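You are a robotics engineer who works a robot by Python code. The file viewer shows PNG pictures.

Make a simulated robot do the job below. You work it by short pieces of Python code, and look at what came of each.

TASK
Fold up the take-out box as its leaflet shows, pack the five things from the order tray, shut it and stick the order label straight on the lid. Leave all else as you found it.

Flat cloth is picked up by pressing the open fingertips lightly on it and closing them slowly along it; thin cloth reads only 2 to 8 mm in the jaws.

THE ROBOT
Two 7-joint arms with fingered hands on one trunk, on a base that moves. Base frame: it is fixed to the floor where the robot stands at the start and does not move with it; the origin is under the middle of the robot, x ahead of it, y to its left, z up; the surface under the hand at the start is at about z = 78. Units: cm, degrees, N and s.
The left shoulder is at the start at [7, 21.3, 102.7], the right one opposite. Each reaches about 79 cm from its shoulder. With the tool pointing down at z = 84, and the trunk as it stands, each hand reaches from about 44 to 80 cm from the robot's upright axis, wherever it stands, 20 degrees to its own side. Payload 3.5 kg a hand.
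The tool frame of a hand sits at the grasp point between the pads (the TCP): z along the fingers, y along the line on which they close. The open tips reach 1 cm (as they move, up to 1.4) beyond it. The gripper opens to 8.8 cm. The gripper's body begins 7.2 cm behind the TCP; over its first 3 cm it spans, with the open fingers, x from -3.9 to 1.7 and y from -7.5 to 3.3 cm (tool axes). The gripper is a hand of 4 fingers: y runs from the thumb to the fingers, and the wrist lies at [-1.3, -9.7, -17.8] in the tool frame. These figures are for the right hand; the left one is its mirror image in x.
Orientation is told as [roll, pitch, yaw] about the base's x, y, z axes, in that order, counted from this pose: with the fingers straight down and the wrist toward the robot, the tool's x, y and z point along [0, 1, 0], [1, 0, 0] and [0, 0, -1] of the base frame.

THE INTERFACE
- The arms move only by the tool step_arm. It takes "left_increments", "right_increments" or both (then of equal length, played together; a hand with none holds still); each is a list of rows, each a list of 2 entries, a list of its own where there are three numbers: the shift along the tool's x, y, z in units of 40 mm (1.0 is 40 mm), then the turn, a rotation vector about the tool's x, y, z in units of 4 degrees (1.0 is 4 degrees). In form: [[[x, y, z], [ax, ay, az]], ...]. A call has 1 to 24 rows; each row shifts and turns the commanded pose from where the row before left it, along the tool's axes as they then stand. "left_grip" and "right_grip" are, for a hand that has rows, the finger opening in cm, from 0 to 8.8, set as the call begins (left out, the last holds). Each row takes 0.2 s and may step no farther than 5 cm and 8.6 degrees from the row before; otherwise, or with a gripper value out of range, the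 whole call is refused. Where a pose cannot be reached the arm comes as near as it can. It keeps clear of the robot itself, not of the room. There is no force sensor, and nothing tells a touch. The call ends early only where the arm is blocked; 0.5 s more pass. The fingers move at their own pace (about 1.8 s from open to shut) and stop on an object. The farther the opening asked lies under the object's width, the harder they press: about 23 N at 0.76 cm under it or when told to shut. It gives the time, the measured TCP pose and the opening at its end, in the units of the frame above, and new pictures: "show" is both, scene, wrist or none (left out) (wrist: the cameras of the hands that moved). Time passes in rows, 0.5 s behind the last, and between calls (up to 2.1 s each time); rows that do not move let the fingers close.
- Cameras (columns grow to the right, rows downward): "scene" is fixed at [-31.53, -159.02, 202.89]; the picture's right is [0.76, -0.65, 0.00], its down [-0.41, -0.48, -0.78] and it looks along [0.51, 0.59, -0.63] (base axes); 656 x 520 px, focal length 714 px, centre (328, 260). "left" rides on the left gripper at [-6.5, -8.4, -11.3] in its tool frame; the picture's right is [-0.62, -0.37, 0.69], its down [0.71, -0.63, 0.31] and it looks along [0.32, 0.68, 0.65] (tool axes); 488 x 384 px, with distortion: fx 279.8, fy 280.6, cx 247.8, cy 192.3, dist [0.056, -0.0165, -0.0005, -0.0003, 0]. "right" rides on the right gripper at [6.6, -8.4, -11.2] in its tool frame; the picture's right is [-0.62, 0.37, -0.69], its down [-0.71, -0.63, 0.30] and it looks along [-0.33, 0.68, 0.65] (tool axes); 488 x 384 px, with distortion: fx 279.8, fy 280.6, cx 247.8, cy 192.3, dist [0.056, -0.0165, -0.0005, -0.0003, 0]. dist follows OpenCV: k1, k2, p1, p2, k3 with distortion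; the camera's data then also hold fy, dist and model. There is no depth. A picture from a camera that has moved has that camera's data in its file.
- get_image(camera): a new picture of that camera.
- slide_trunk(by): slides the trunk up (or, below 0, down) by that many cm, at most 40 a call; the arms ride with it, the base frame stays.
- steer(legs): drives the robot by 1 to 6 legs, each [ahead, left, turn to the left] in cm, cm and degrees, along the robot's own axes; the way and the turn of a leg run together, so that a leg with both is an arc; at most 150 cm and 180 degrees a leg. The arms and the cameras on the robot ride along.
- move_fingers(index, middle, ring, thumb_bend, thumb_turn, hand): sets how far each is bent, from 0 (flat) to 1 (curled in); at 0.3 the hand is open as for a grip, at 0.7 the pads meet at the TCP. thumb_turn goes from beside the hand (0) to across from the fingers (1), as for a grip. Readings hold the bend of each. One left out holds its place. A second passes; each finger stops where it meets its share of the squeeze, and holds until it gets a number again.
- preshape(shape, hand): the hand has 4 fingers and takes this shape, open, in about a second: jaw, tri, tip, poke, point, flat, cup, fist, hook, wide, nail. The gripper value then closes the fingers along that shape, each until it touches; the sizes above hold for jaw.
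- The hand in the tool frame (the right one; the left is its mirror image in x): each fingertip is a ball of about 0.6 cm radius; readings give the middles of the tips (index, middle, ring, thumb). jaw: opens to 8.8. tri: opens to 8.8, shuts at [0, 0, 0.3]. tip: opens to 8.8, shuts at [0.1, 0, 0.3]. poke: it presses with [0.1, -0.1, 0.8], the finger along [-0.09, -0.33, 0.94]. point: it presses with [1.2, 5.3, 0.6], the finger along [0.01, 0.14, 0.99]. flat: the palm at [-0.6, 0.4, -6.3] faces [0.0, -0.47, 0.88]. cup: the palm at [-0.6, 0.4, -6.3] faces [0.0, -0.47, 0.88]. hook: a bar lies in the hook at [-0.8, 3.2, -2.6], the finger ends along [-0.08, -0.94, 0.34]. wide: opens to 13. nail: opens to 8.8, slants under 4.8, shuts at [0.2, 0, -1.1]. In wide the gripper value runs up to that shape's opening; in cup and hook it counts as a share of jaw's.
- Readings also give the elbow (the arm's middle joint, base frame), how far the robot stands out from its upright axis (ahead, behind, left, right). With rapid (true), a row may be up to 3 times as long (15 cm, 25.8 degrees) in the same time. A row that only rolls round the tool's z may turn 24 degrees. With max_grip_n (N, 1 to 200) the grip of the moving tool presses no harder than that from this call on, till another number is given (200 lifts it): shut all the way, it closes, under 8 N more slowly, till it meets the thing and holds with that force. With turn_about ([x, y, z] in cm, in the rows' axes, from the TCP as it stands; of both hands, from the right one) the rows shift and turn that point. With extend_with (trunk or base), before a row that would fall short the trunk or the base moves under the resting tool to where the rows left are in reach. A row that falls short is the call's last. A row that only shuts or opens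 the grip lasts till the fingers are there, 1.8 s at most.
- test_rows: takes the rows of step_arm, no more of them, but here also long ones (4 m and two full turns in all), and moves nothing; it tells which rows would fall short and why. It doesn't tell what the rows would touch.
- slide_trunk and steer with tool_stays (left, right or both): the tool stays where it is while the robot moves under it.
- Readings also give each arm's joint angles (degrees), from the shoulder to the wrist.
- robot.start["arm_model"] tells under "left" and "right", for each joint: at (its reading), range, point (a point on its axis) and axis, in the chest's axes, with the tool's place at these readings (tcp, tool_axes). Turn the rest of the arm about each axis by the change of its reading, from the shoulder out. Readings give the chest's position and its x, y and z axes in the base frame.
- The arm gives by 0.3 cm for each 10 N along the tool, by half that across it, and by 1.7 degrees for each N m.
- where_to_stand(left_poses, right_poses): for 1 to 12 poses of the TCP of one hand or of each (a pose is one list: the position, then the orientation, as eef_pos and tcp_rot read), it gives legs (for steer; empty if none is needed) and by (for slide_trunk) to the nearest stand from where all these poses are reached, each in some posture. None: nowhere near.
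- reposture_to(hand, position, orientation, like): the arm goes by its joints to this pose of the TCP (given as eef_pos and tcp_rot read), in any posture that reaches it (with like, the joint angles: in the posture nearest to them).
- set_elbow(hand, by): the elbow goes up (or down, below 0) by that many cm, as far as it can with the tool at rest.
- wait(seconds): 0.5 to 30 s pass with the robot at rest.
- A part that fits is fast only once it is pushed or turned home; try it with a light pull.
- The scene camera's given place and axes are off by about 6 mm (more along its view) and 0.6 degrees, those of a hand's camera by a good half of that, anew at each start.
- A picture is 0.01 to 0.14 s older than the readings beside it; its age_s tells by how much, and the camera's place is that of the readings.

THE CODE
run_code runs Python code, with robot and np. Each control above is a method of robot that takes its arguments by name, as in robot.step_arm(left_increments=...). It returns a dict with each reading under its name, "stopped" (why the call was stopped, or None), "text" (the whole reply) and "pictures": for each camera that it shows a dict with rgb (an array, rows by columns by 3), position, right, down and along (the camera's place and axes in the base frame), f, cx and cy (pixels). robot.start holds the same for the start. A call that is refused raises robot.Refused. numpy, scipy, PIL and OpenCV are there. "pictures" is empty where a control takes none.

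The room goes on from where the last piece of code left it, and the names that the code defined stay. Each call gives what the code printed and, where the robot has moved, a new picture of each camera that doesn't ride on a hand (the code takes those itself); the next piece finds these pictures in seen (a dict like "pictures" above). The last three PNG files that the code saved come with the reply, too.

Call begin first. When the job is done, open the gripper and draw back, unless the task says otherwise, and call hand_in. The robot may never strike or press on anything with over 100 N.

Request:
begin()

```text
The code runs in /workdir/runs/start0.
time_s: 0.0
left_eef_pos: [56.32, -7.66, 101.3]
left_tcp_rot: [0.1, 0.2, 0.1]
left_opening: 8.76
left_shape: jaw
left_bend: [0.3, 0.3, 0.3, 0.3, 0.97]
left_fingertips: [[-0.45, 4.91, 0.18], [0.93, 4.99, 0.33], [2.23, 5.0, -0.01], [0.06, -5.02, 0.04]]
left_joint angles: [138.4, -15.2, 56.9, 61.1, 62.4, -26.4, -10.3]
left_elbow: [26.96, 11.29, 122.41]
right_eef_pos: [34.46, -44.4, 96.85]
right_tcp_rot: [0.1, 0.1, 0.0]
right_opening: 8.78
right_shape: jaw
right_bend: [0.3, 0.3, 0.3, 0.3, 0.97]
right_fingertips: [[0.43, 4.91, 0.2], [-0.86, 5.05, 0.26], [-2.28, 5.01, 0.03], [-0.07, -4.9, 0.14]]
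right_joint angles: [168.1, 3.3, -69.1, 123.7, -48.2, -22.1, -37.6]
right_elbow: [14.34, -25.43, 131.15]
trunk travel left (down, up): [-59.0, 25.0]
robot x, y, heading: [0.08, -0.01, -0.2]
stands out: [62.7, 26.5, 27.6, 50.7]
chest position: [0.36, -0.2, 102.53]
chest axes: [[1.0, 0.0, -0.0025], [0.0, 1.0, 0.0017], [0.0025, -0.0017, 1.0]]
at 0 s; pictures: scene
```

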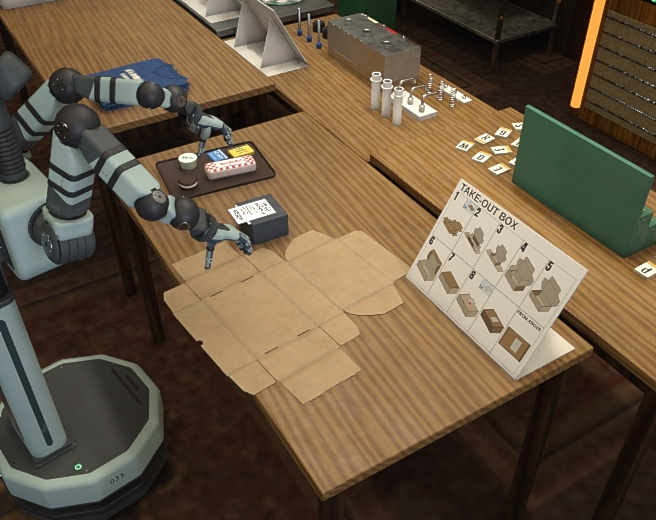

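```python
from PIL import Image
import json
print(robot.start.keys())
print(robot.start['arm_model'])
def save(p,name,scale=1,crop=None):
    im=Image.fromarray(p['rgb'])
    if crop: im=im.crop(crop)
    if scale!=1: im=im.resize((int(im.width*scale),int(im.height*scale)),Image.LANCZOS)
    im.save(name)
s=robot.get_image(camera='scene')
print(s['text'])
p=s['pictures']['scene']
save(p,'scene.png',2)
l=robot.get_image(camera='left')['pictures']['left']
r=robot.get_image(camera='right')['pictures']['right']
print({k:v for k,v in l.items() if k!='rgb'})
save(l,'l.png',2);save(r,'r.png',2)
```

```text
dict_keys(['stopped', 'text', 'time_s', 'left_eef_pos', 'left_tcp_rot', 'left_opening', 'left_shape', 'left_bend', 'left_fingertips', 'left_joint angles', 'left_elbow', 'right_eef_pos', 'right_tcp_rot', 'right_opening', 'right_shape', 'right_bend', 'right_fingertips', 'right_joint angles', 'right_elbow', 'trunk travel left (down, up)', 'robot x, y, heading', 'stands out', 'chest position', 'chest axes', 'pictures', 'arm_model'])
{'left': {'at': [138.38, -15.17, 56.92, 61.15, 62.36, -26.4, -10.32], 'range': [[-66.0, 170.0], [-23.0, 147.0], [-147.0, 147.0], [2.0, 144.0], [-84.0, 84.0], [-115.0, 115.0], [-172.0, 172.0]], 'point': [[6.75, 14.71, 0.01], [6.75, 21.46, 0.0], [12.41, 19.16, 6.4], [26.37, 11.43, 19.83], [39.58, -6.59, 19.95], [46.02, -6.02, 16.71], [49.34, -6.03, 12.33]], 'axis': [[0.0, -1.0, 0.0017], [-0.7492, 0.0011, 0.6624], [-0.6393, 0.2605, -0.7235], [0.7223, 0.5261, -0.4489], [0.4327, 0.1625, 0.8868], [0.1428, -0.9836, 0.1106], [-0.605, 0.0017, 0.7962]], 'slides': [False, False, False, False, False, False, False], 'tcp': [55.77, -7.32, -1.03], 'tool_axes': [[-0.0001, 1.0, -0.0022], [1.0, 0.0001, 0.004], [0.004, -0.0022, -1.0]]}, 'right': {'at': [168.09, 3.29, -69.09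, 123.68, -48.24, -22.08, -37.59], 'range': [[-66.0, 170.0], [-23.0, 147.0], [-147.0, 147.0], [2.0, 144.0], [-84.0, 84.0], [-115.0, 115.0], [-172.0, 172.0]], 'point': [[6.75, -14.37, 0.06], [6.75, -21.12, 0.07], [8.55, -21.61, 8.72], [13.73, -25.46, 28.55], [18.51, -43.61, 16.42], [24.28, -45.28, 12.39], [27.6, -45.29, 8.01]], 'axis': [[0.0, -1.0, 0.0017], [0.979, -0.0003, -0.2039], [0.2036, -0.0557, 0.9775], [0.9187, 0.3561, -0.1711], [-0.3571, 0.5636, -0.7448], [-0.4859, -0.7932, -0.3672], [0.605, -0.002, -0.7962]], 'slides': [False, False, False, False, False, False, False], 'tcp': [34.03, -44.06, -5.36], 'tool_axes': [[0.0002, 1.0, -0.0024], [1.0, -0.0002, 0.004], [0.004, -0.0024, -1.0]]}}
taken
{'position': array([ 47.86, -14.3 , 112.49]), 'right': array([-0.3683, -0.6199, -0.6928]), 'down': array([-0.6302,  0.7143, -0.3042]), 'along': array([ 0.6835,  0.3246, -0.6538]), 'f': 279.8, 'cx': 247.8, 'cy': 192.3, 'fy': 280.6, 'dist': array([ 0.056 , -0.0165, -0.0005, -0.0003,  0.    ]), 'model': 'radial', 'age_s': 0.045}
at 0 s; pictures: scene.png, l.png, r.png
```

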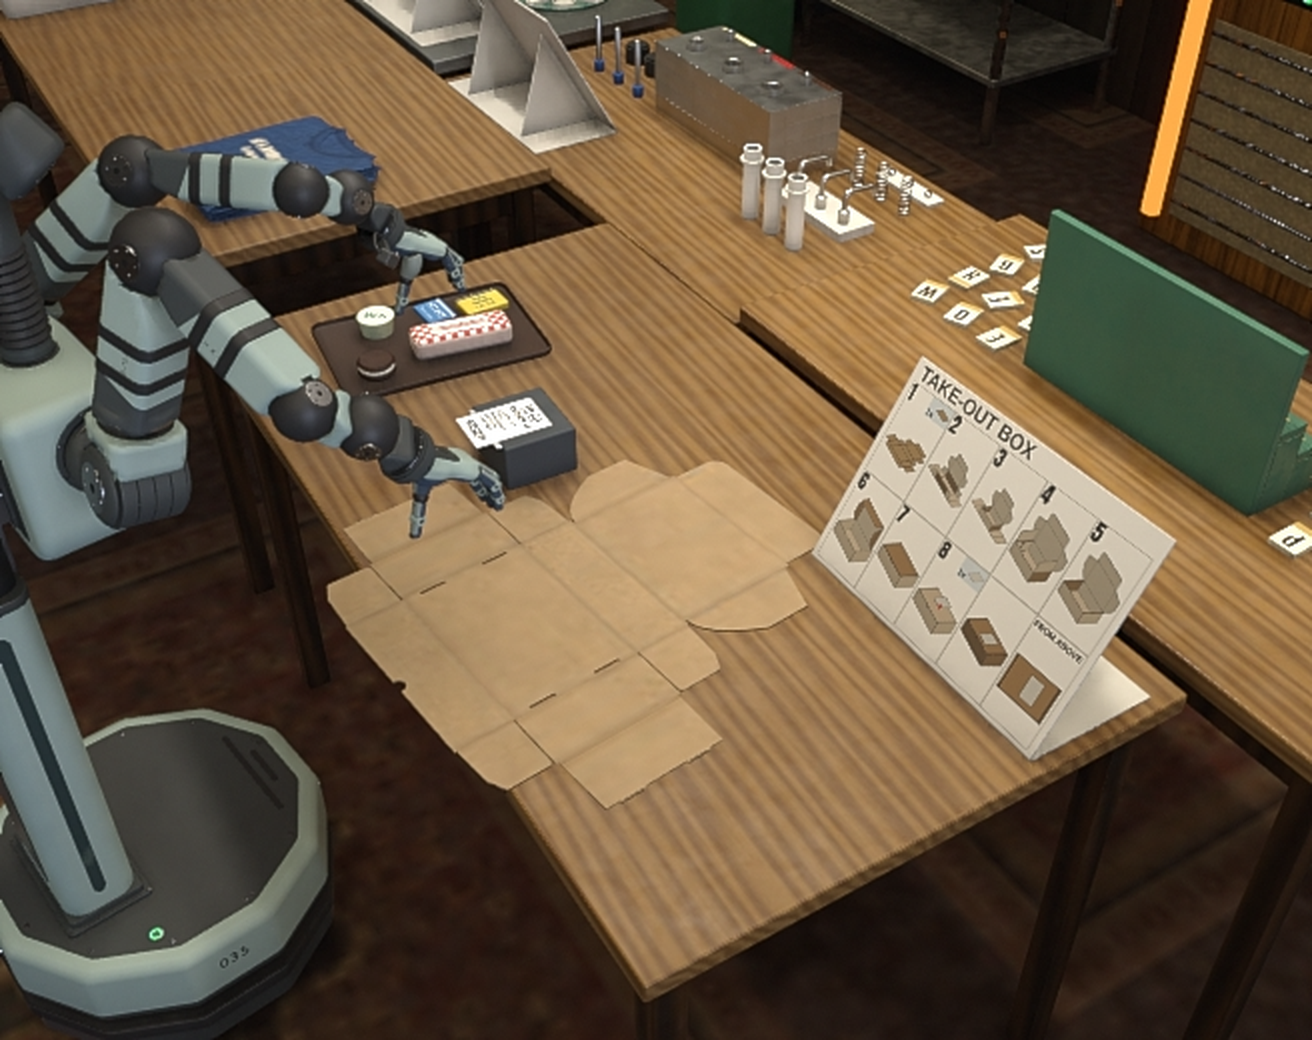

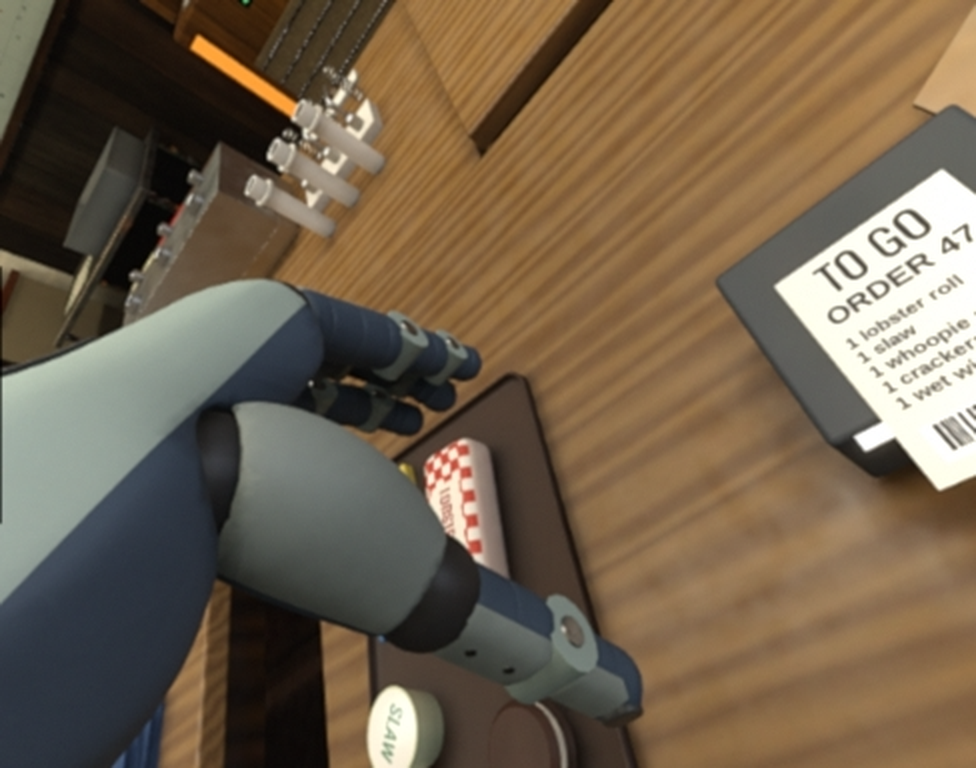

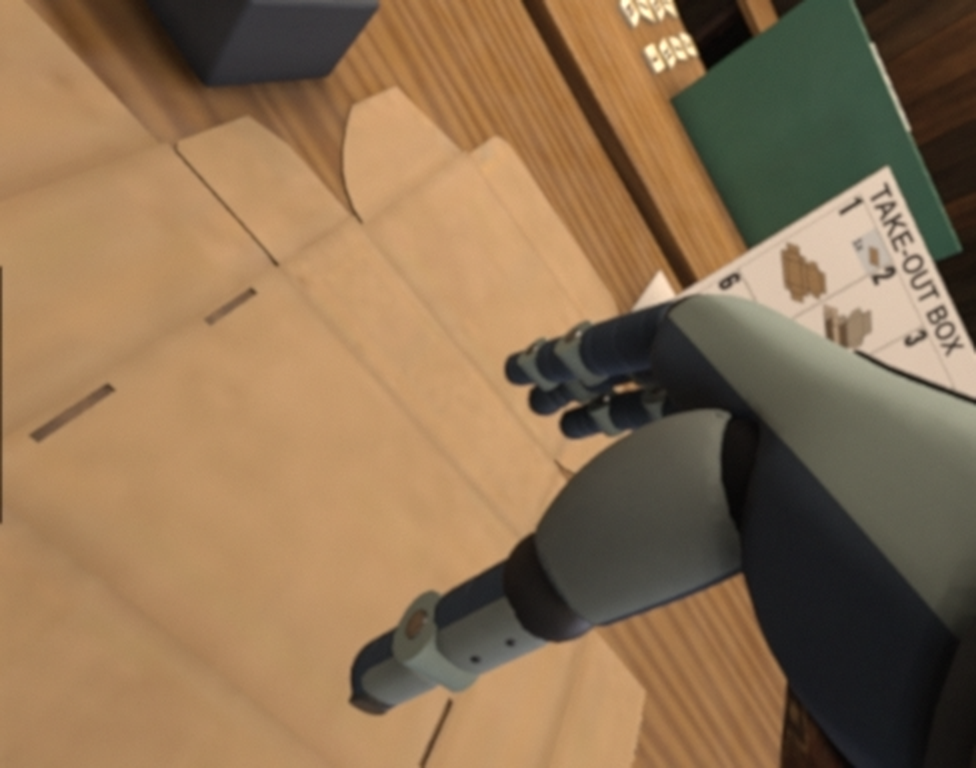

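```python
import cv2
from scipy.spatial.transform import Rotation as Rot, Slerp
np.set_printoptions(precision=2,suppress=True,linewidth=150)
R0=np.array([[0,1,0],[1,0,0],[0,0,-1.]]).T
def rpy2R(r): return Rot.from_euler('xyz',r,degrees=True).as_matrix()@R0
def R2rpy(R): return Rot.from_matrix(R@R0.T).as_euler('xyz',degrees=True)
def ray(p,u,v):
    if 'dist' in p and p.get('dist') is not None:
        K=np.array([[p['f'],0,p['cx']],[0,p.get('fy',p['f']),p['cy']],[0,0,1]])
        x,y=cv2.undistortPoints(np.array([[[u,v]]],float),K,np.array(p['dist'],float))[0,0]
    else:
        x=(u-p['cx'])/p['f'];y=(v-p['cy'])/p['f']
    d=x*np.array(p['right'])+y*np.array(p['down'])+np.array(p['along'])
    return np.array(p['position'],float),d/np.linalg.norm(d)
def onz(p,u,v,z=78):
    o,d=ray(p,u,v); return o+d*(z-o[2])/d[2]
def proj(p,P):
    P=np.atleast_2d(np.array(P,float))-np.array(p['position'])
    c=np.stack([P@np.array(p['right']),P@np.array(p['down']),P@np.array(p['along'])],1)
    x=c[:,0]/c[:,2];y=c[:,1]/c[:,2]
    if 'dist' in p and p.get('dist') is not None:
        k1,k2,p1,p2,k3=p['dist'];r2=x*x+y*y;f=1+k1*r2+k2*r2*r2+k3*r2**3
        x,y=x*f+2*p1*x*y+p2*(r2+2*x*x),y*f+p1*(r2+2*y*y)+2*p2*x*y
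    return np.stack([x*p['f']+p['cx'],y*p.get('fy',p['f'])+p['cy']],1)
def tri(obs):
    A=np.zeros((3,3));b=np.zeros(3)
    for p,u,v in obs:
        o,d=ray(p,u,v);M=np.eye(3)-np.outer(d,d);A+=M;b+=M@o
    X=np.linalg.solve(A,b)
    return X,[float(np.linalg.norm(proj(p,X)[0]-[u,v])) for p,u,v in obs]
def ortho(p,x0,x1,y0,y1,z=78,s=10,grid=5,name=None):
    # top view: image up=+x, image left=+y
    xs=np.arange(x1,x0,-1/s);ys=np.arange(y1,y0,-1/s)
    X,Y=np.meshgrid(xs,ys,indexing='ij')
    P=np.stack([X.ravel(),Y.ravel(),np.full(X.size,z)],1)
    uv=proj(p,P).astype(np.float32)
    dep=(P-np.array(p['position']))@np.array(p['along'])
    nrm=np.linalg.norm(P-np.array(p['position']),axis=1)
    uv[dep/nrm<0.55]=-10
    im=cv2.remap(p['rgb'],uv[:,0].reshape(X.shape),uv[:,1].reshape(X.shape),cv2.INTER_CUBIC)
    im=np.ascontiguousarray(im)
    if grid:
        for x in np.arange(np.ceil(x0/grid)*grid,x1,grid):
            r=int(round((x1-x)*s));cv2.putText(im,'%g'%x,(2,r+4),0,0.4,(255,255,0),1)
            for y in np.arange(np.ceil(y0/grid)*grid,y1,grid):
                c=int(round((y1-y)*s));cv2.drawMarker(im,(c,r),(0,255,255),cv2.MARKER_CROSS,5,1)
        for y in np.arange(np.ceil(y0/grid)*grid,y1,grid):
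            c=int(round((y1-y)*s));cv2.putText(im,'%g'%y,(c-12,12),0,0.4,(255,255,0),1)
    if name: Image.fromarray(im).save(name)
    return im
S0=p
print({k:v for k,v in p.items() if k!='rgb'})
ortho(p,15,105,-100,30,78,10,5,'o.png')
save(p,'leaf.png',5,(400,170,600,385))
```

```text
{'position': array([ -31.53, -159.02,  202.89]), 'right': array([ 0.76, -0.65,  0.  ]), 'down': array([-0.41, -0.48, -0.78]), 'along': array([ 0.51,  0.59, -0.63]), 'f': 714.3, 'cx': 328.0, 'cy': 260.0, 'age_s': 0.088}
at 0 s; pictures: o.png, leaf.png
```

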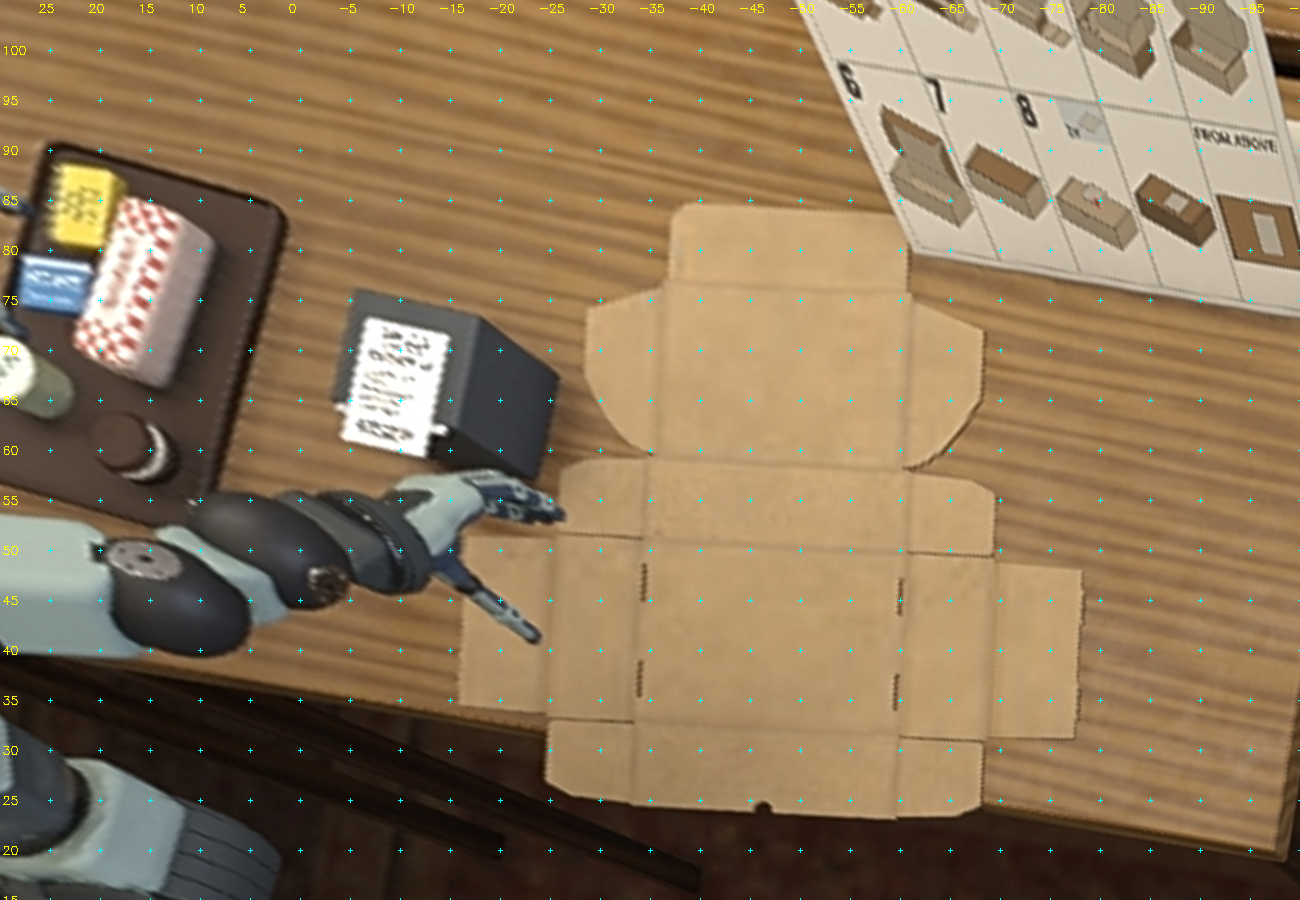

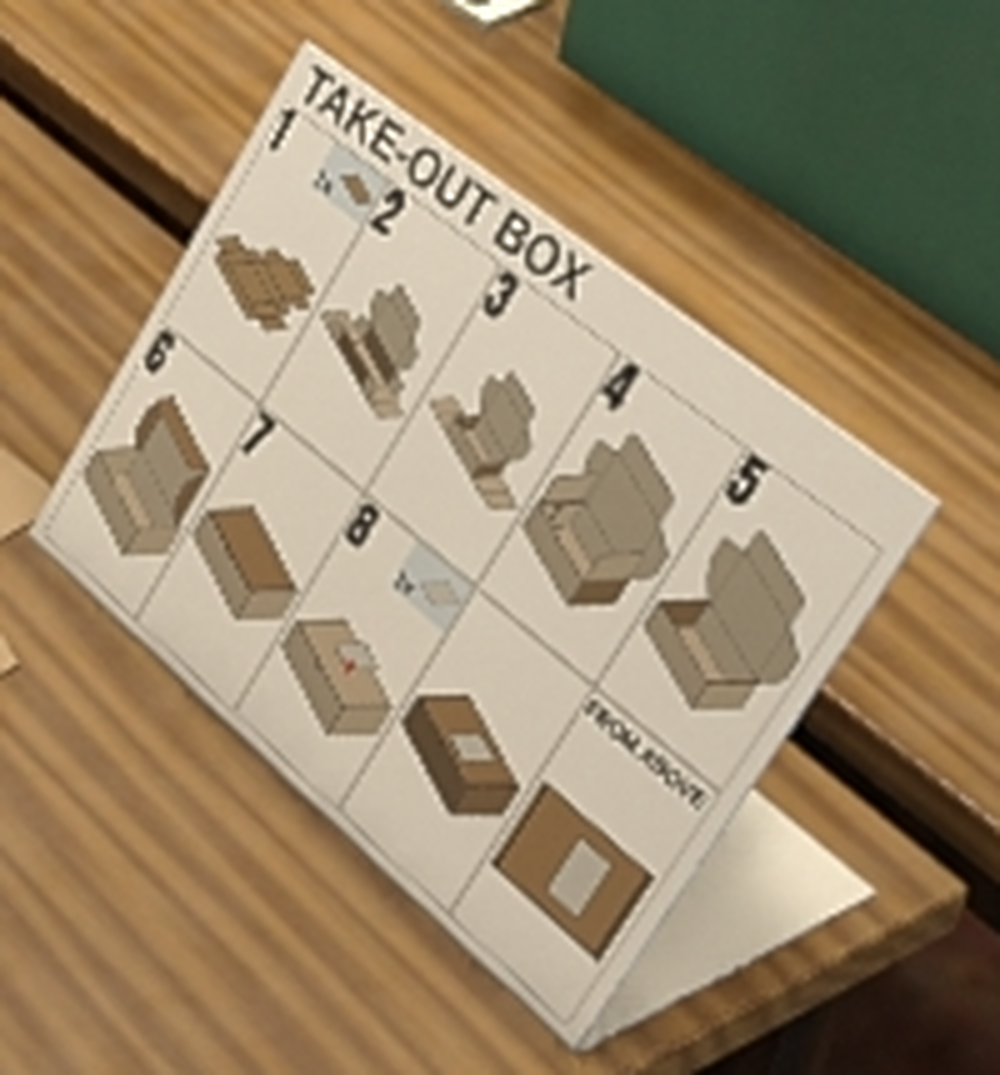

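```python
ST={'r':robot.start}
def upd(r):
    if 'left_eef_pos' in r: ST['r']=r
    return r
def pose(h):
    r=ST['r'];return np.array(r[h+'_eef_pos'],float),rpy2R(r[h+'_tcp_rot'])
def status(extra=False):
    r=ST['r']
    for h in('left','right'):
        print(h[0],r[h+'_eef_pos'],r[h+'_tcp_rot'],'op',r[h+'_opening'],'J',r[h+'_joint angles'],'el',r[h+'_elbow'])
        if extra: print('   ',r[h+'_shape'],r[h+'_bend'],r[h+'_fingertips'])
    print('t',r['time_s'],'base',r['robot x, y, heading'],'chest',r['chest position'],'stopped',r['stopped'])
def asR(R):
    R=np.array(R,float); return rpy2R(R) if R.shape==(3,) else R
def rows_from(p0,R0_,path):
    rows=[]
    for p1,R1 in path:
        d=R0_.T@(p1-p0)/4; w=Rot.from_matrix(R0_.T@R1).as_rotvec(degrees=True)/4
        rows.append([d.tolist(),w.tolist()]);p0,R0_=p1,R1
    return rows
def interp(p0,Ra,p1,Rb,n):
    w=Rot.from_matrix(Ra.T@Rb).as_rotvec()
    return [(p0+(p1-p0)*k/n,Ra@Rot.from_rotvec(w*k/n).as_matrix()) for k in range(1,n+1)]
def nsteps(p0,Ra,p1,Rb,v,w):
    return max(1,int(np.ceil(np.linalg.norm(p1-p0)/v-1e-6)),int(np.ceil(Rot.from_matrix(Ra.T@Rb).magnitude()*180/np.pi/w-1e-6)))
def plan(left=None,right=None,v=3,w=6,start=None):
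    W={'left':left,'right':right};W={h:x for h,x in W.items() if x is not None}
    for h in W:
        if isinstance(W[h],tuple): W[h]=[W[h]]
    cur={h:(start[h] if start and h in start else pose(h)) for h in W};st=dict(cur)
    paths={h:[] for h in W}
    for i in range(max(len(x) for x in W.values())):
        tg={}
        for h in W:
            if i<len(W[h]):
                pp,RR=W[h][i]; tg[h]=(cur[h][0] if pp is None else np.array(pp,float),cur[h][1] if RR is None else asR(RR))
            else: tg[h]=cur[h]
        n=max(nsteps(*cur[h],*tg[h],v,w) for h in W)
        for h in W: paths[h]+=interp(*cur[h],*tg[h],n);cur[h]=tg[h]
    return {h:rows_from(*st[h],paths[h]) for h in W},cur
r=upd(robot.step_arm(right_increments=[[[0,0,-1],[0,0,0]]]*2))
print(r['text'])
rows,_=plan(right=([52,-62,105],[0,-25,-15]))
print(robot.test_rows(right_increments=rows['right'])['text'])
```

```text
time_s: 1.6
left_eef_pos: [56.28, -7.65, 101.33]
left_tcp_rot: [0.1, 0.2, 0.1]
left_opening: 8.76
left_shape: jaw
left_bend: [0.3, 0.3, 0.3, 0.3, 0.97]
left_fingertips: [[-0.45, 4.91, 0.18], [0.93, 4.99, 0.33], [2.23, 5.0, -0.01], [0.06, -5.02, 0.04]]
left_joint angles: [138.4, -15.2, 56.9, 61.1, 62.4, -26.5, -10.4]
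left_elbow: [26.75, 11.14, 122.65]
right_eef_pos: [34.2, -44.26, 105.13]
right_tcp_rot: [0.1, 0.1, 0.0]
right_opening: 8.78
right_shape: jaw
right_bend: [0.3, 0.3, 0.3, 0.3, 0.97]
right_fingertips: [[0.43, 4.91, 0.2], [-0.86, 5.05, 0.26], [-2.28, 5.01, 0.03], [-0.07, -4.9, 0.14]]
right_joint angles: [164.9, -3.4, -79.9, 112.2, -67.4, -31.9, -21.8]
right_elbow: [15.34, -22.33, 131.23]
right joints allow a turn about the tool's z of: [30.0, -40.0]
trunk travel left (down, up): [-59.0, 25.0]
robot x, y, heading: [0.08, -0.01, -0.2]
stands out: [62.6, 26.5, 27.6, 50.2]
chest position: [0.36, -0.2, 102.55]
chest axes: [[1.0, 0.0, -0.0024], [0.0, 1.0, 0.0016], [0.0024, -0.0016, 1.0]]
every row is in reach
right fingertips at the last pose, as now bent (base frame): [[56.7, -62.7, 106.9], [56.5, -64.1, 106.8], [56.0, -65.4, 107.1], [47.9, -60.9, 102.8]]
at 2 s; pictures: scene
```

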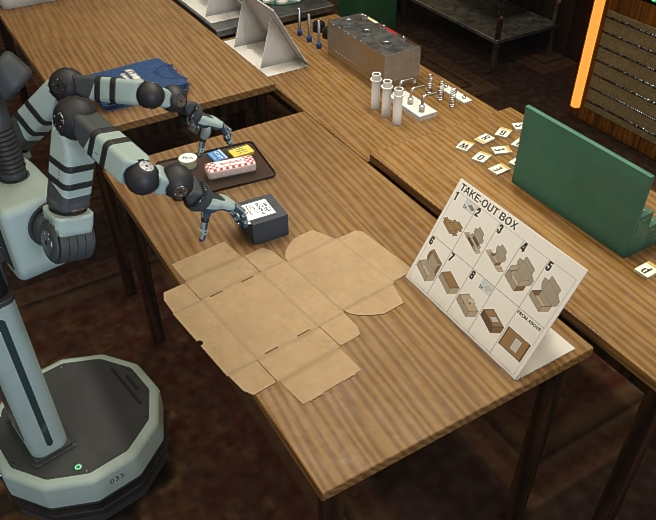

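```python
CAM={'left':dict(pos=[-6.5,-8.4,-11.3],right=[-0.62,-0.37,0.69],down=[0.71,-0.63,0.31],along=[0.32,0.68,0.65]),
     'right':dict(pos=[6.6,-8.4,-11.2],right=[-0.62,0.37,-0.69],down=[-0.71,-0.63,0.30],along=[-0.33,0.68,0.65])}
def camat(h,P,R):
    R=asR(R);c=CAM[h]
    return dict(position=np.array(P)+R@c['pos'],right=R@c['right'],down=R@c['down'],along=R@c['along'],f=279.8,fy=280.6,cx=247.8,cy=192.3,dist=np.array([0.056,-0.0165,-0.0005,-0.0003,0]))
def go(left=None,right=None,v=3,w=6,lg=None,rg=None,start=None,quiet=False,**kw):
    rows,cur=plan(left,right,v,w,start)
    n=len(next(iter(rows.values())))
    for i in range(0,n,24):
        a={h+'_increments':rows[h][i:i+24] for h in rows}
        if lg is not None and 'left' in rows: a['left_grip']=lg
        if rg is not None and 'right' in rows: a['right_grip']=rg
        r=upd(robot.step_arm(**a,**kw))
        if r['stopped']: print('STOPPED',r['stopped']);break
    if not quiet:
        for h in rows:
            P,R=pose(h)
            print(h,'at',P,r[h+'_tcp_rot'],'err',P-cur[h][0],'%.1f'%np.degrees(Rot.from_matrix(R.T@cur[h][1]).magnitude()),'op',r[h+'_opening'],'J',r[h+'_joint angles'])
    return r
def test(left=None,right=None,v=3,w=6):
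    rows,cur=plan(left,right,50,60)
    print(robot.test_rows(**{h+'_increments':rows[h] for h in rows})['text'])
def pic(c,name=None,scale=2,crop=None):
    p=robot.get_image(camera=c)['pictures'][c]
    if name: save(p,name,scale,crop)
    return p
LF=np.array([onz(S0,406,277),onz(S0,516,379)]);print(LF)
LFc=[LF[0],LF[1],LF[0]+[11,-2,27],LF[1]+[11,-2,27]]
for P,R in [([52,-62,105],[0,-25,-15]),([55,-72,100],[0,-25,-30]),([55,-72,95],[0,-10,-30]),([55,-75,95],[0,-20,-45])]:
    print(P,R,proj(camat('right',P,R),LFc).round().tolist())
```

```text
[[  79.69  -61.74   78.  ]
 [  73.03 -103.62   78.  ]]
[52, -62, 105] [0, -25, -15] [[88.0, 193.0], [254.0, 320.0], [223.0, 70.0], [346.0, 228.0]]
[55, -72, 100] [0, -25, -30] [[-53.0, 115.0], [223.0, 261.0], [138.0, -104.0], [320.0, 151.0]]
[55, -72, 95] [0, -10, -30] [[30.0, 49.0], [278.0, 217.0], [221.0, -251.0], [405.0, 103.0]]
[55, -75, 95] [0, -20, -45] [[-185.0, 18.0], [219.0, 194.0], [79.0, -313.0], [322.0, 62.0]]
at 2 s; pictures: none, as the robot has not moved
```

```python
test(right=([56,-70,100],[0,-25,-15]))
go(right=([56,-70,100],[0,-25,-15]))
p1=pic('right','r.png',2.5)
```

```text
every row is in reach
right fingertips at the last pose, as now bent (base frame): [[60.7, -70.7, 101.9], [60.5, -72.1, 101.9], [60.0, -73.4, 102.1], [51.9, -68.9, 97.8]]
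right at [ 56.33 -70.08 100.05] [0.1, -24.9, -15.1] err [ 0.33 -0.08  0.05] 0.1 op 8.78 J [127.1, 52.6, -34.2, 24.0, -44.9, -24.0, 0.3]
at 5 s; pictures: scene, r.png
```

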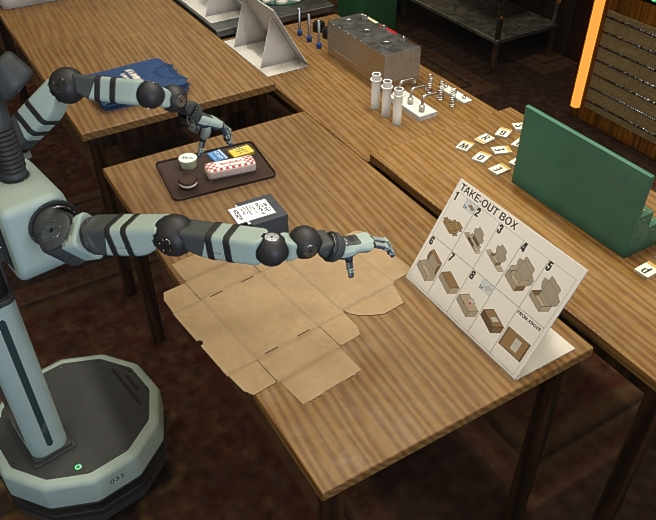

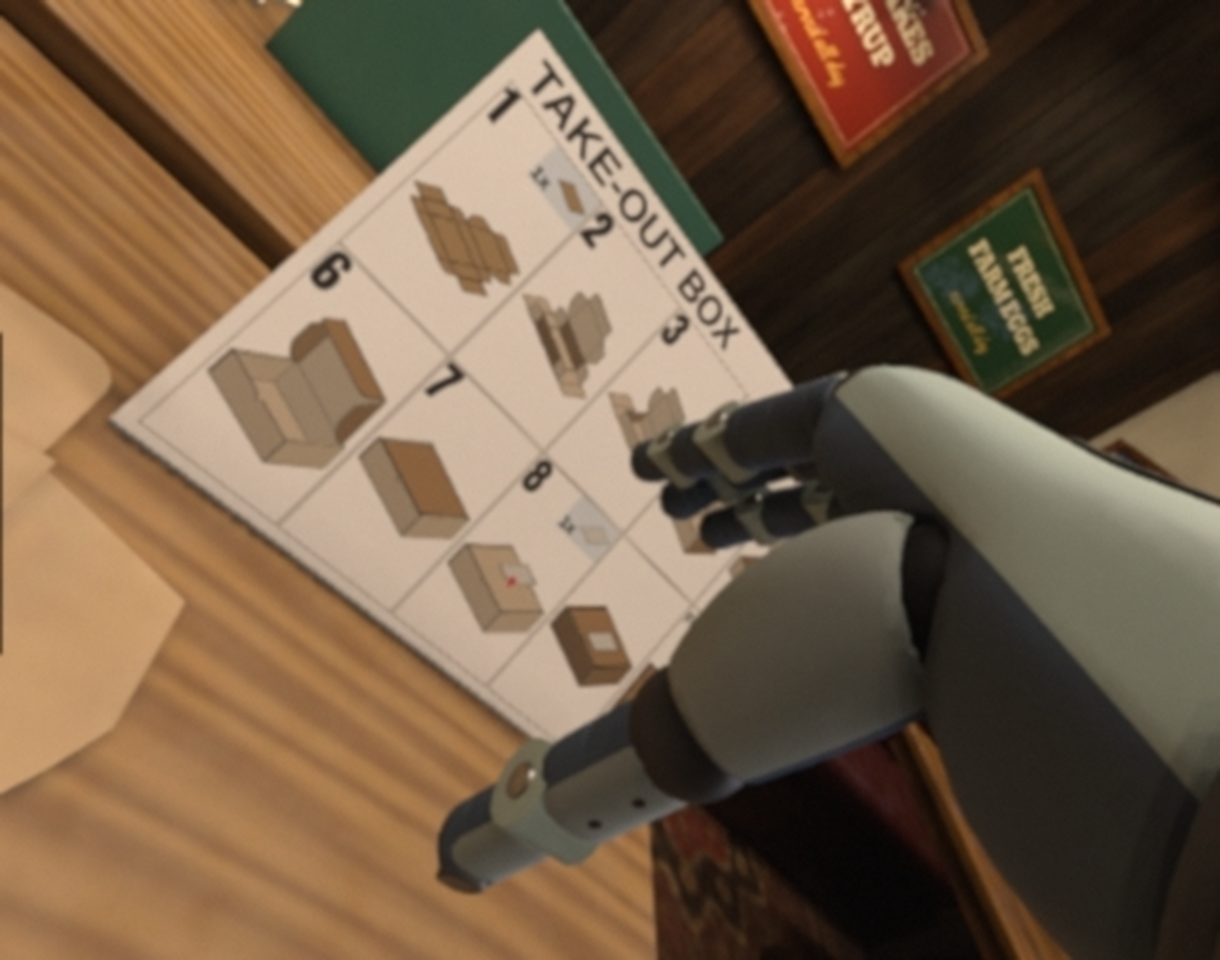

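```python
go(right=([38,-42,106],[0,0,0]))
r=upd(robot.steer(legs=[[-8,0,0],[0,-44,0]]))
status()
```

```text
right at [ 37.92 -41.97 105.87] [-0.4, -0.3, 0.1] err [-0.08  0.03 -0.13] 0.5 op 8.78 J [161.5, -6.9, -75.9, 110.2, -68.3, -28.4, -14.9]
l [48.19, -52.23, 101.25] [0.2, 0.2, 0.0] op 8.76 J [138.4, -14.9, 57.0, 61.5, 62.3, -26.3, -10.3] el [18.69, -33.16, 122.34]
r [29.73, -86.68, 105.74] [-0.1, -0.1, 0.0] op 8.78 J [161.6, -7.0, -75.8, 110.1, -68.4, -28.6, -14.5] el [8.79, -64.77, 130.67]
t 12.3 base [-8.15, -44.49, 0.1] chest [-7.83, -44.82, 102.74] stopped None
at 12 s; pictures: scene
```

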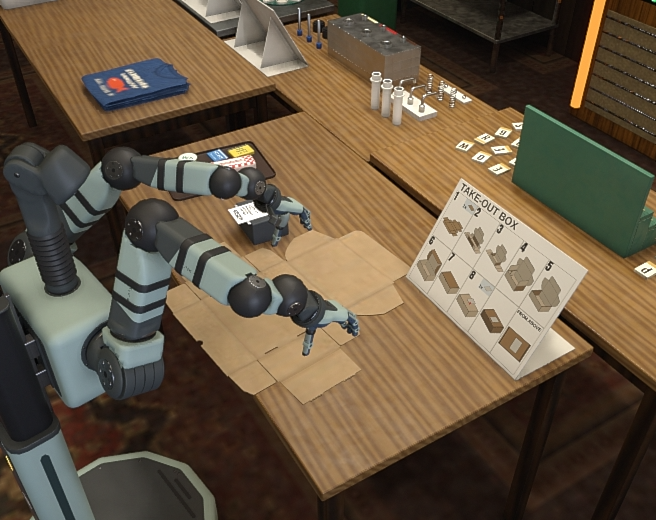

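```python
TL,e=tri([(S0,461,178.5),(p1,541/2.5,30/2.5)]);print(TL,e)
BL,e=tri([(S0,406,277),(p1,110/2.5,418/2.5)]);print(BL,e)
BR=LF[1]+(BL-LF[0])
def planeview(p,O,U,V,s=25,name=None):
    nu=int(np.linalg.norm(U)*s);nv=int(np.linalg.norm(V)*s)
    a,b=np.meshgrid(np.linspace(0,1,nu),np.linspace(0,1,nv))
    P=O+a.ravel()[:,None]*U+b.ravel()[:,None]*V
    uv=proj(p,P).astype(np.float32)
    dep=(P-np.array(p['position']))@np.array(p['along']);nrm=np.linalg.norm(P-np.array(p['position']),axis=1)
    uv[dep/nrm<0.55]=-10
    im=cv2.remap(p['rgb'],uv[:,0].reshape(a.shape),uv[:,1].reshape(a.shape),cv2.INTER_CUBIC)
    if name: Image.fromarray(im).save(name)
    return im
go(right=([64,-88,100],[0,-25,-12]))
p2=pic('right','r.png',2)
planeview(p2,TL,BR-BL,BL-TL,30,'a.png');
```

```text
[ 93.7  -64.94 104.73] [0.8994717277181565, 2.0047417779779484]
[ 78.62 -62.48  78.49] [1.7541928534507836, 4.079725501000616]
right at [ 64.04 -87.9   99.9 ] [0.1, -25.1, -12.2] err [ 0.04  0.1  -0.1 ] 0.2 op 8.8 J [125.8, 5.2, -45.4, 59.1, -31.9, 0.6, 22.9]
at 16 s; pictures: scene, r.png, a.png
```

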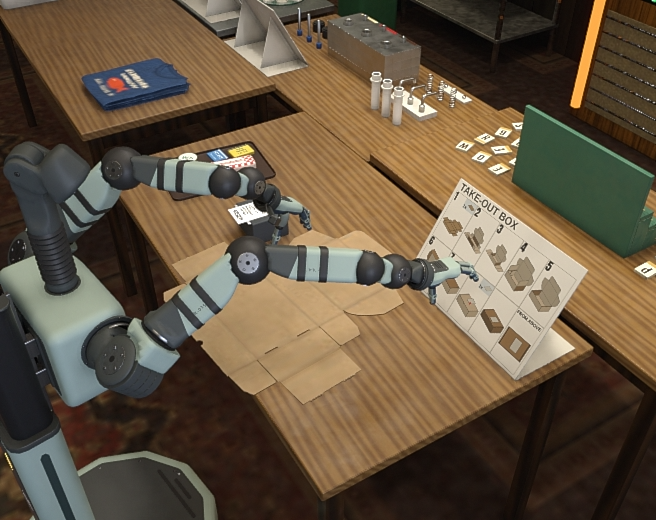

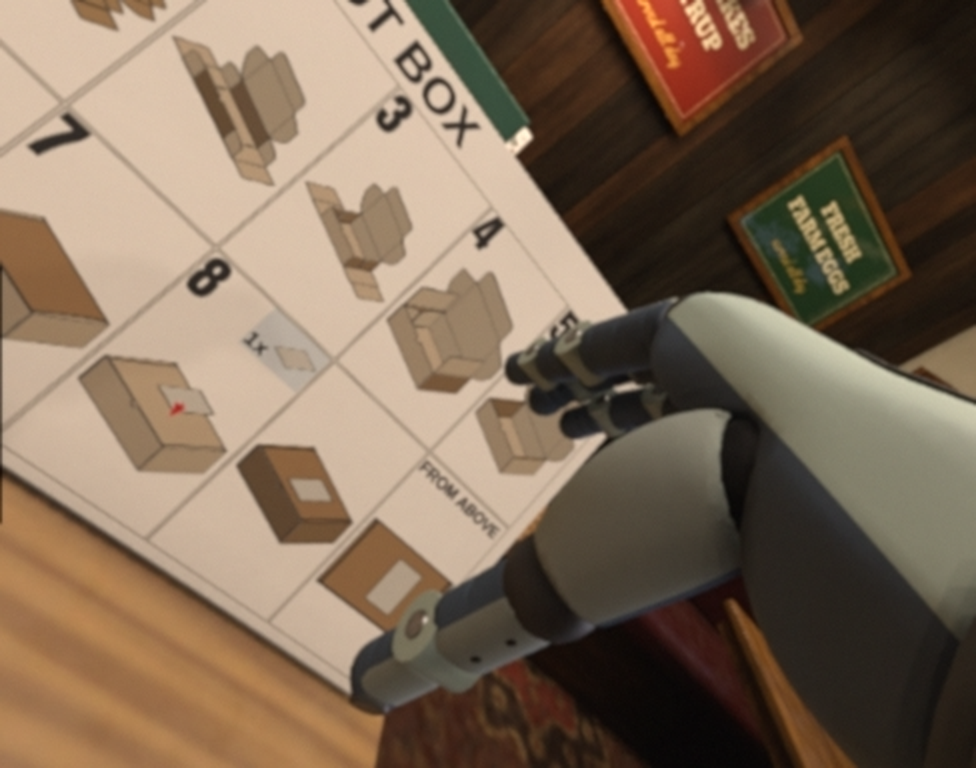

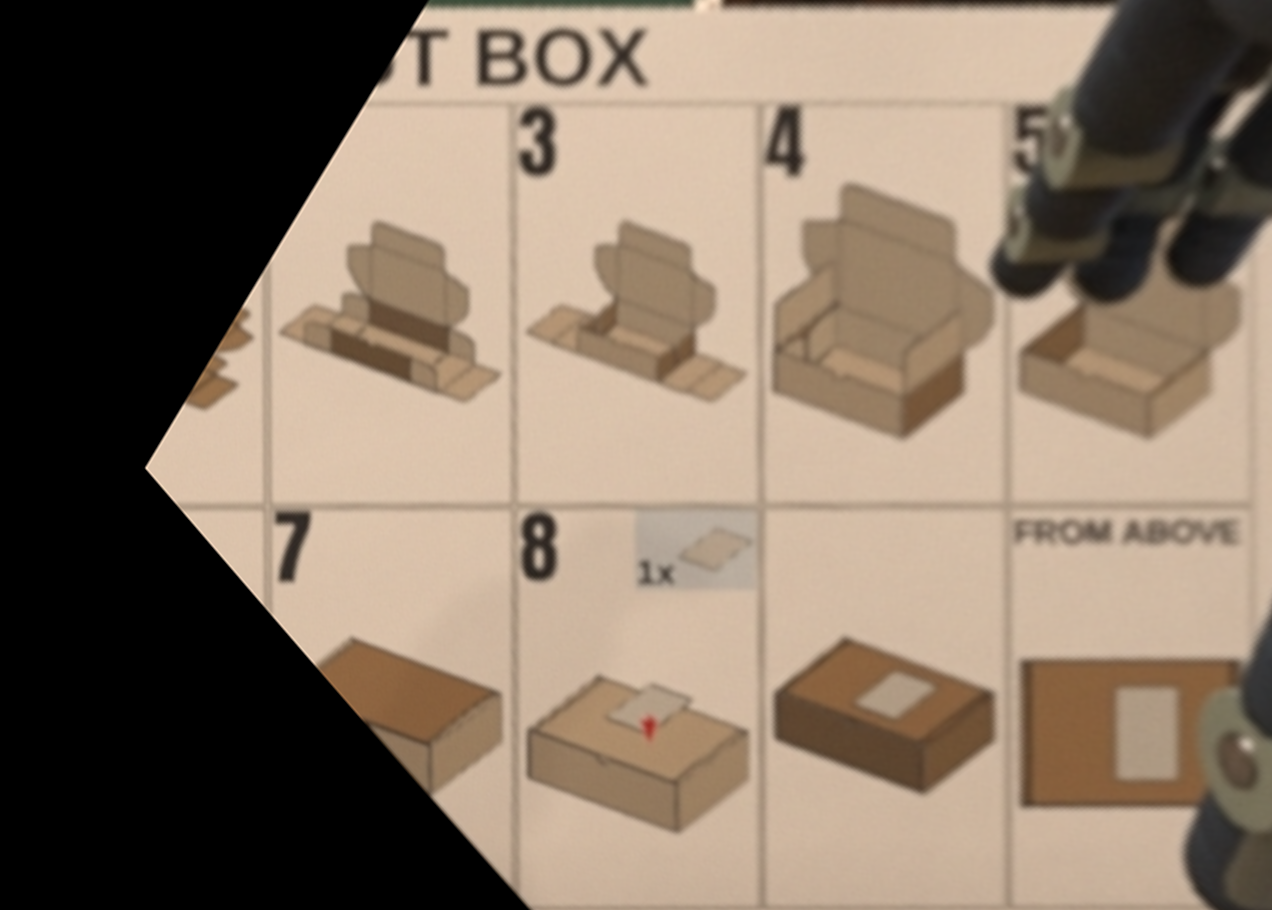

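```python
go(right=([68,-98,99],[0,-25,-12]))
p3=pic('right')
a=planeview(p3,TL+(BR-BL)*0.38,(BR-BL)*0.62,BL-TL,36,'a.png');
go(right=[([62,-95,99],[0,-25,-12]),([67,-76,96],[0,-25,-12])])
p4=pic('right')
a=planeview(p4,TL,(BR-BL)*0.62,BL-TL,36,'b.png');
```

```text
right at [ 67.08 -95.33  99.11] [0.1, -24.8, -11.8] err [-0.92  2.67  0.11] 0.3 op 8.8 J [109.2, 29.9, 12.2, 17.7, -1.1, -30.8, -24.1]
right at [ 66.99 -76.25  96.03] [0.1, -25.1, -12.4] err [-0.01 -0.25  0.03] 0.4 op 8.8 J [128.6, 17.7, 16.0, 65.6, 17.9, 2.0, -16.8]
at 21 s; pictures: scene, a.png, b.png
```

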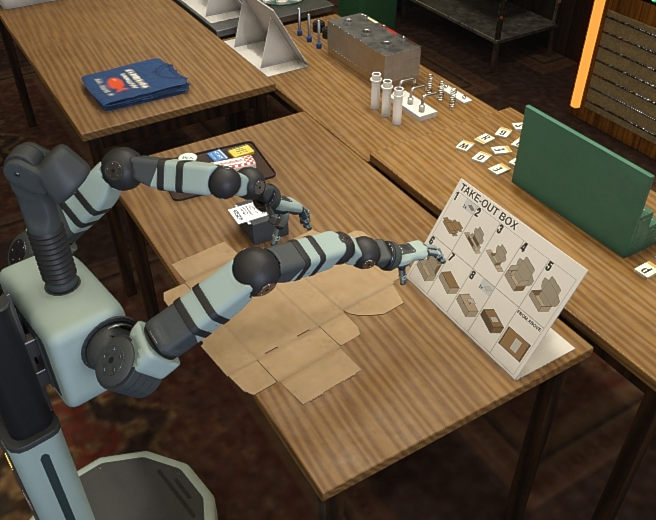

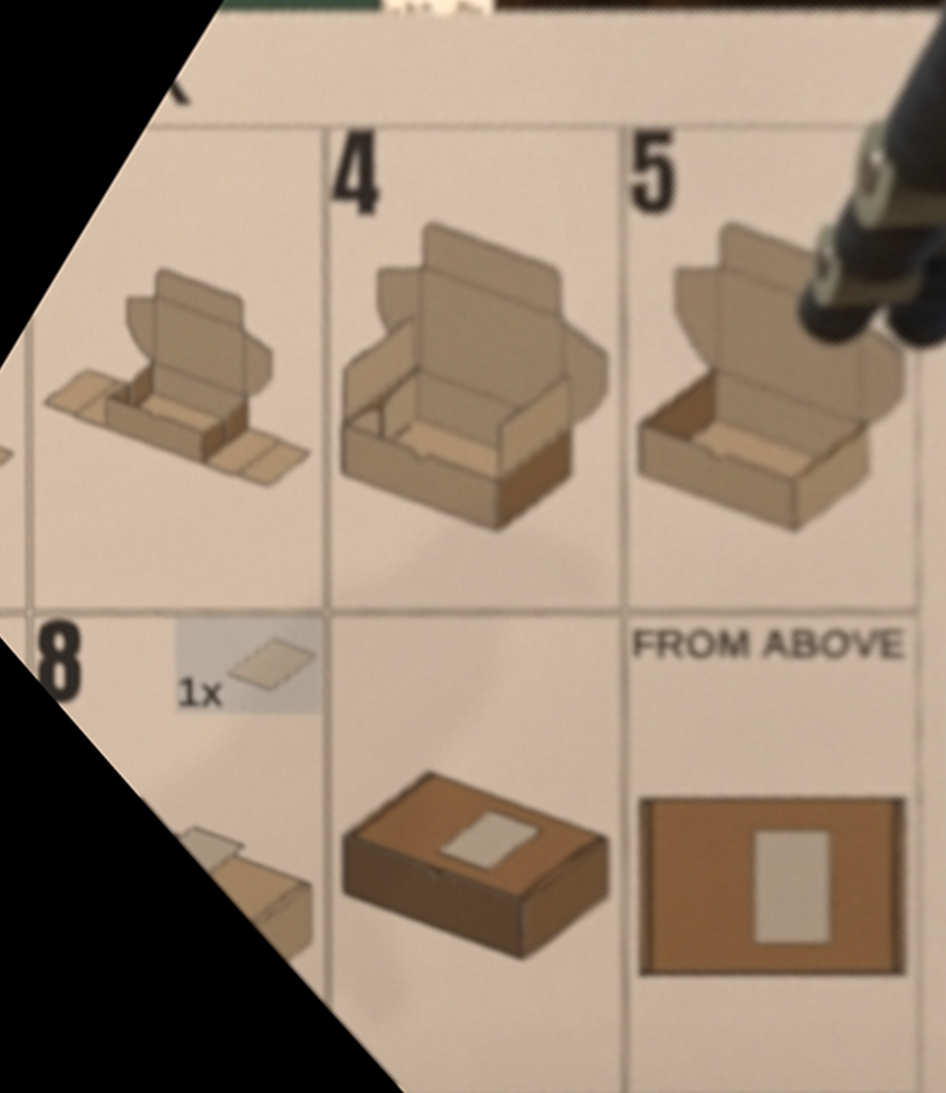

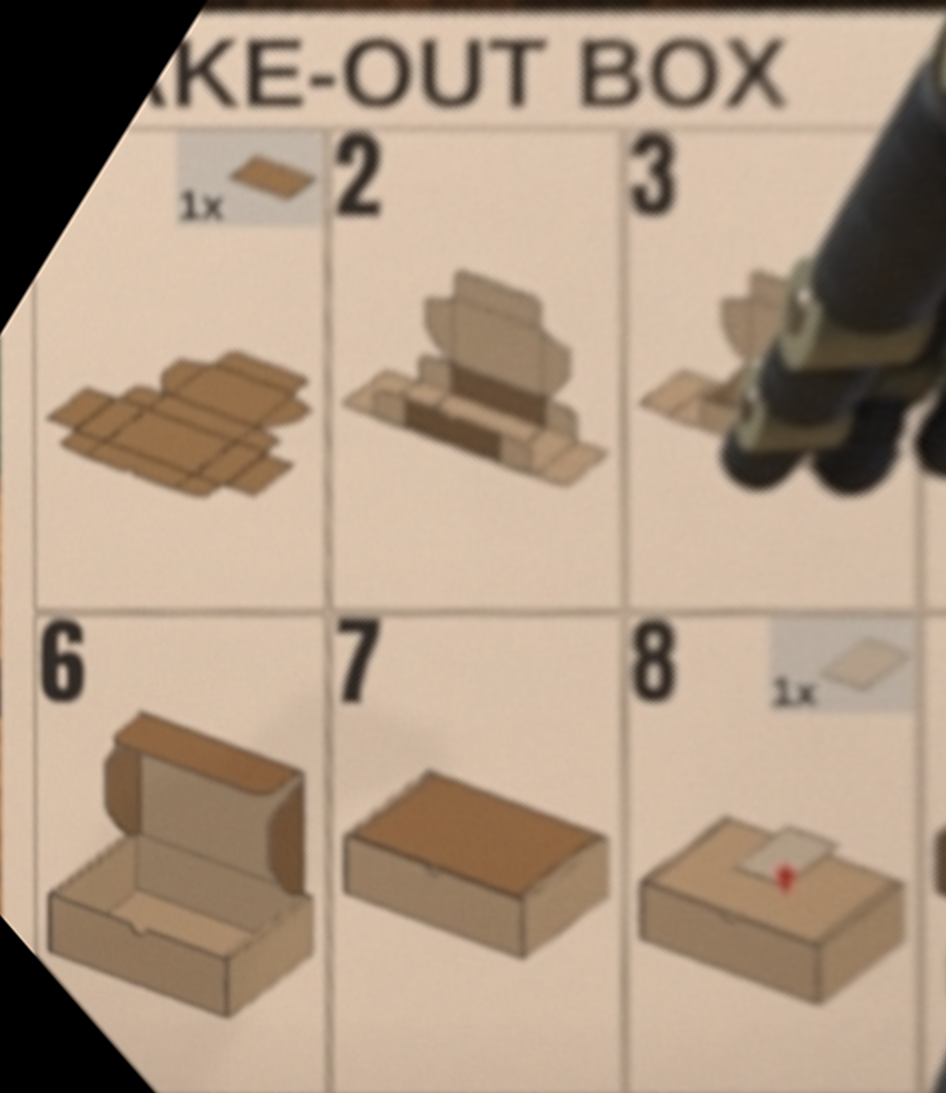

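```python
go(right=[([55,-76,100],[0,-10,-5]),([36,-66,100],[0,15,0])],left=[([48,-45,103],[0,0,0]),([36,-30,100],[0,15,0])])
pr1=pic('right');pl1=pic('left')
ortho(pr1,18,90,-85,-10,78,12,5,'a.png');ortho(pl1,18,90,-85,-10,78,12,5,'b.png');
```

```text
left at [ 35.85 -30.26 100.1 ] [0.0, 14.9, -0.3] err [-0.15 -0.26  0.1 ] 0.3 op 8.76 J [151.6, 29.0, 58.6, 110.2, 68.5, -28.2, -13.0]
right at [ 35.98 -65.82  99.85] [-0.5, 14.8, 0.1] err [-0.02  0.18 -0.15] 0.6 op 8.8 J [170.1, 23.7, 24.3, 114.3, 40.2, -34.3, -15.5]
at 25 s; pictures: scene, a.png, b.png
```

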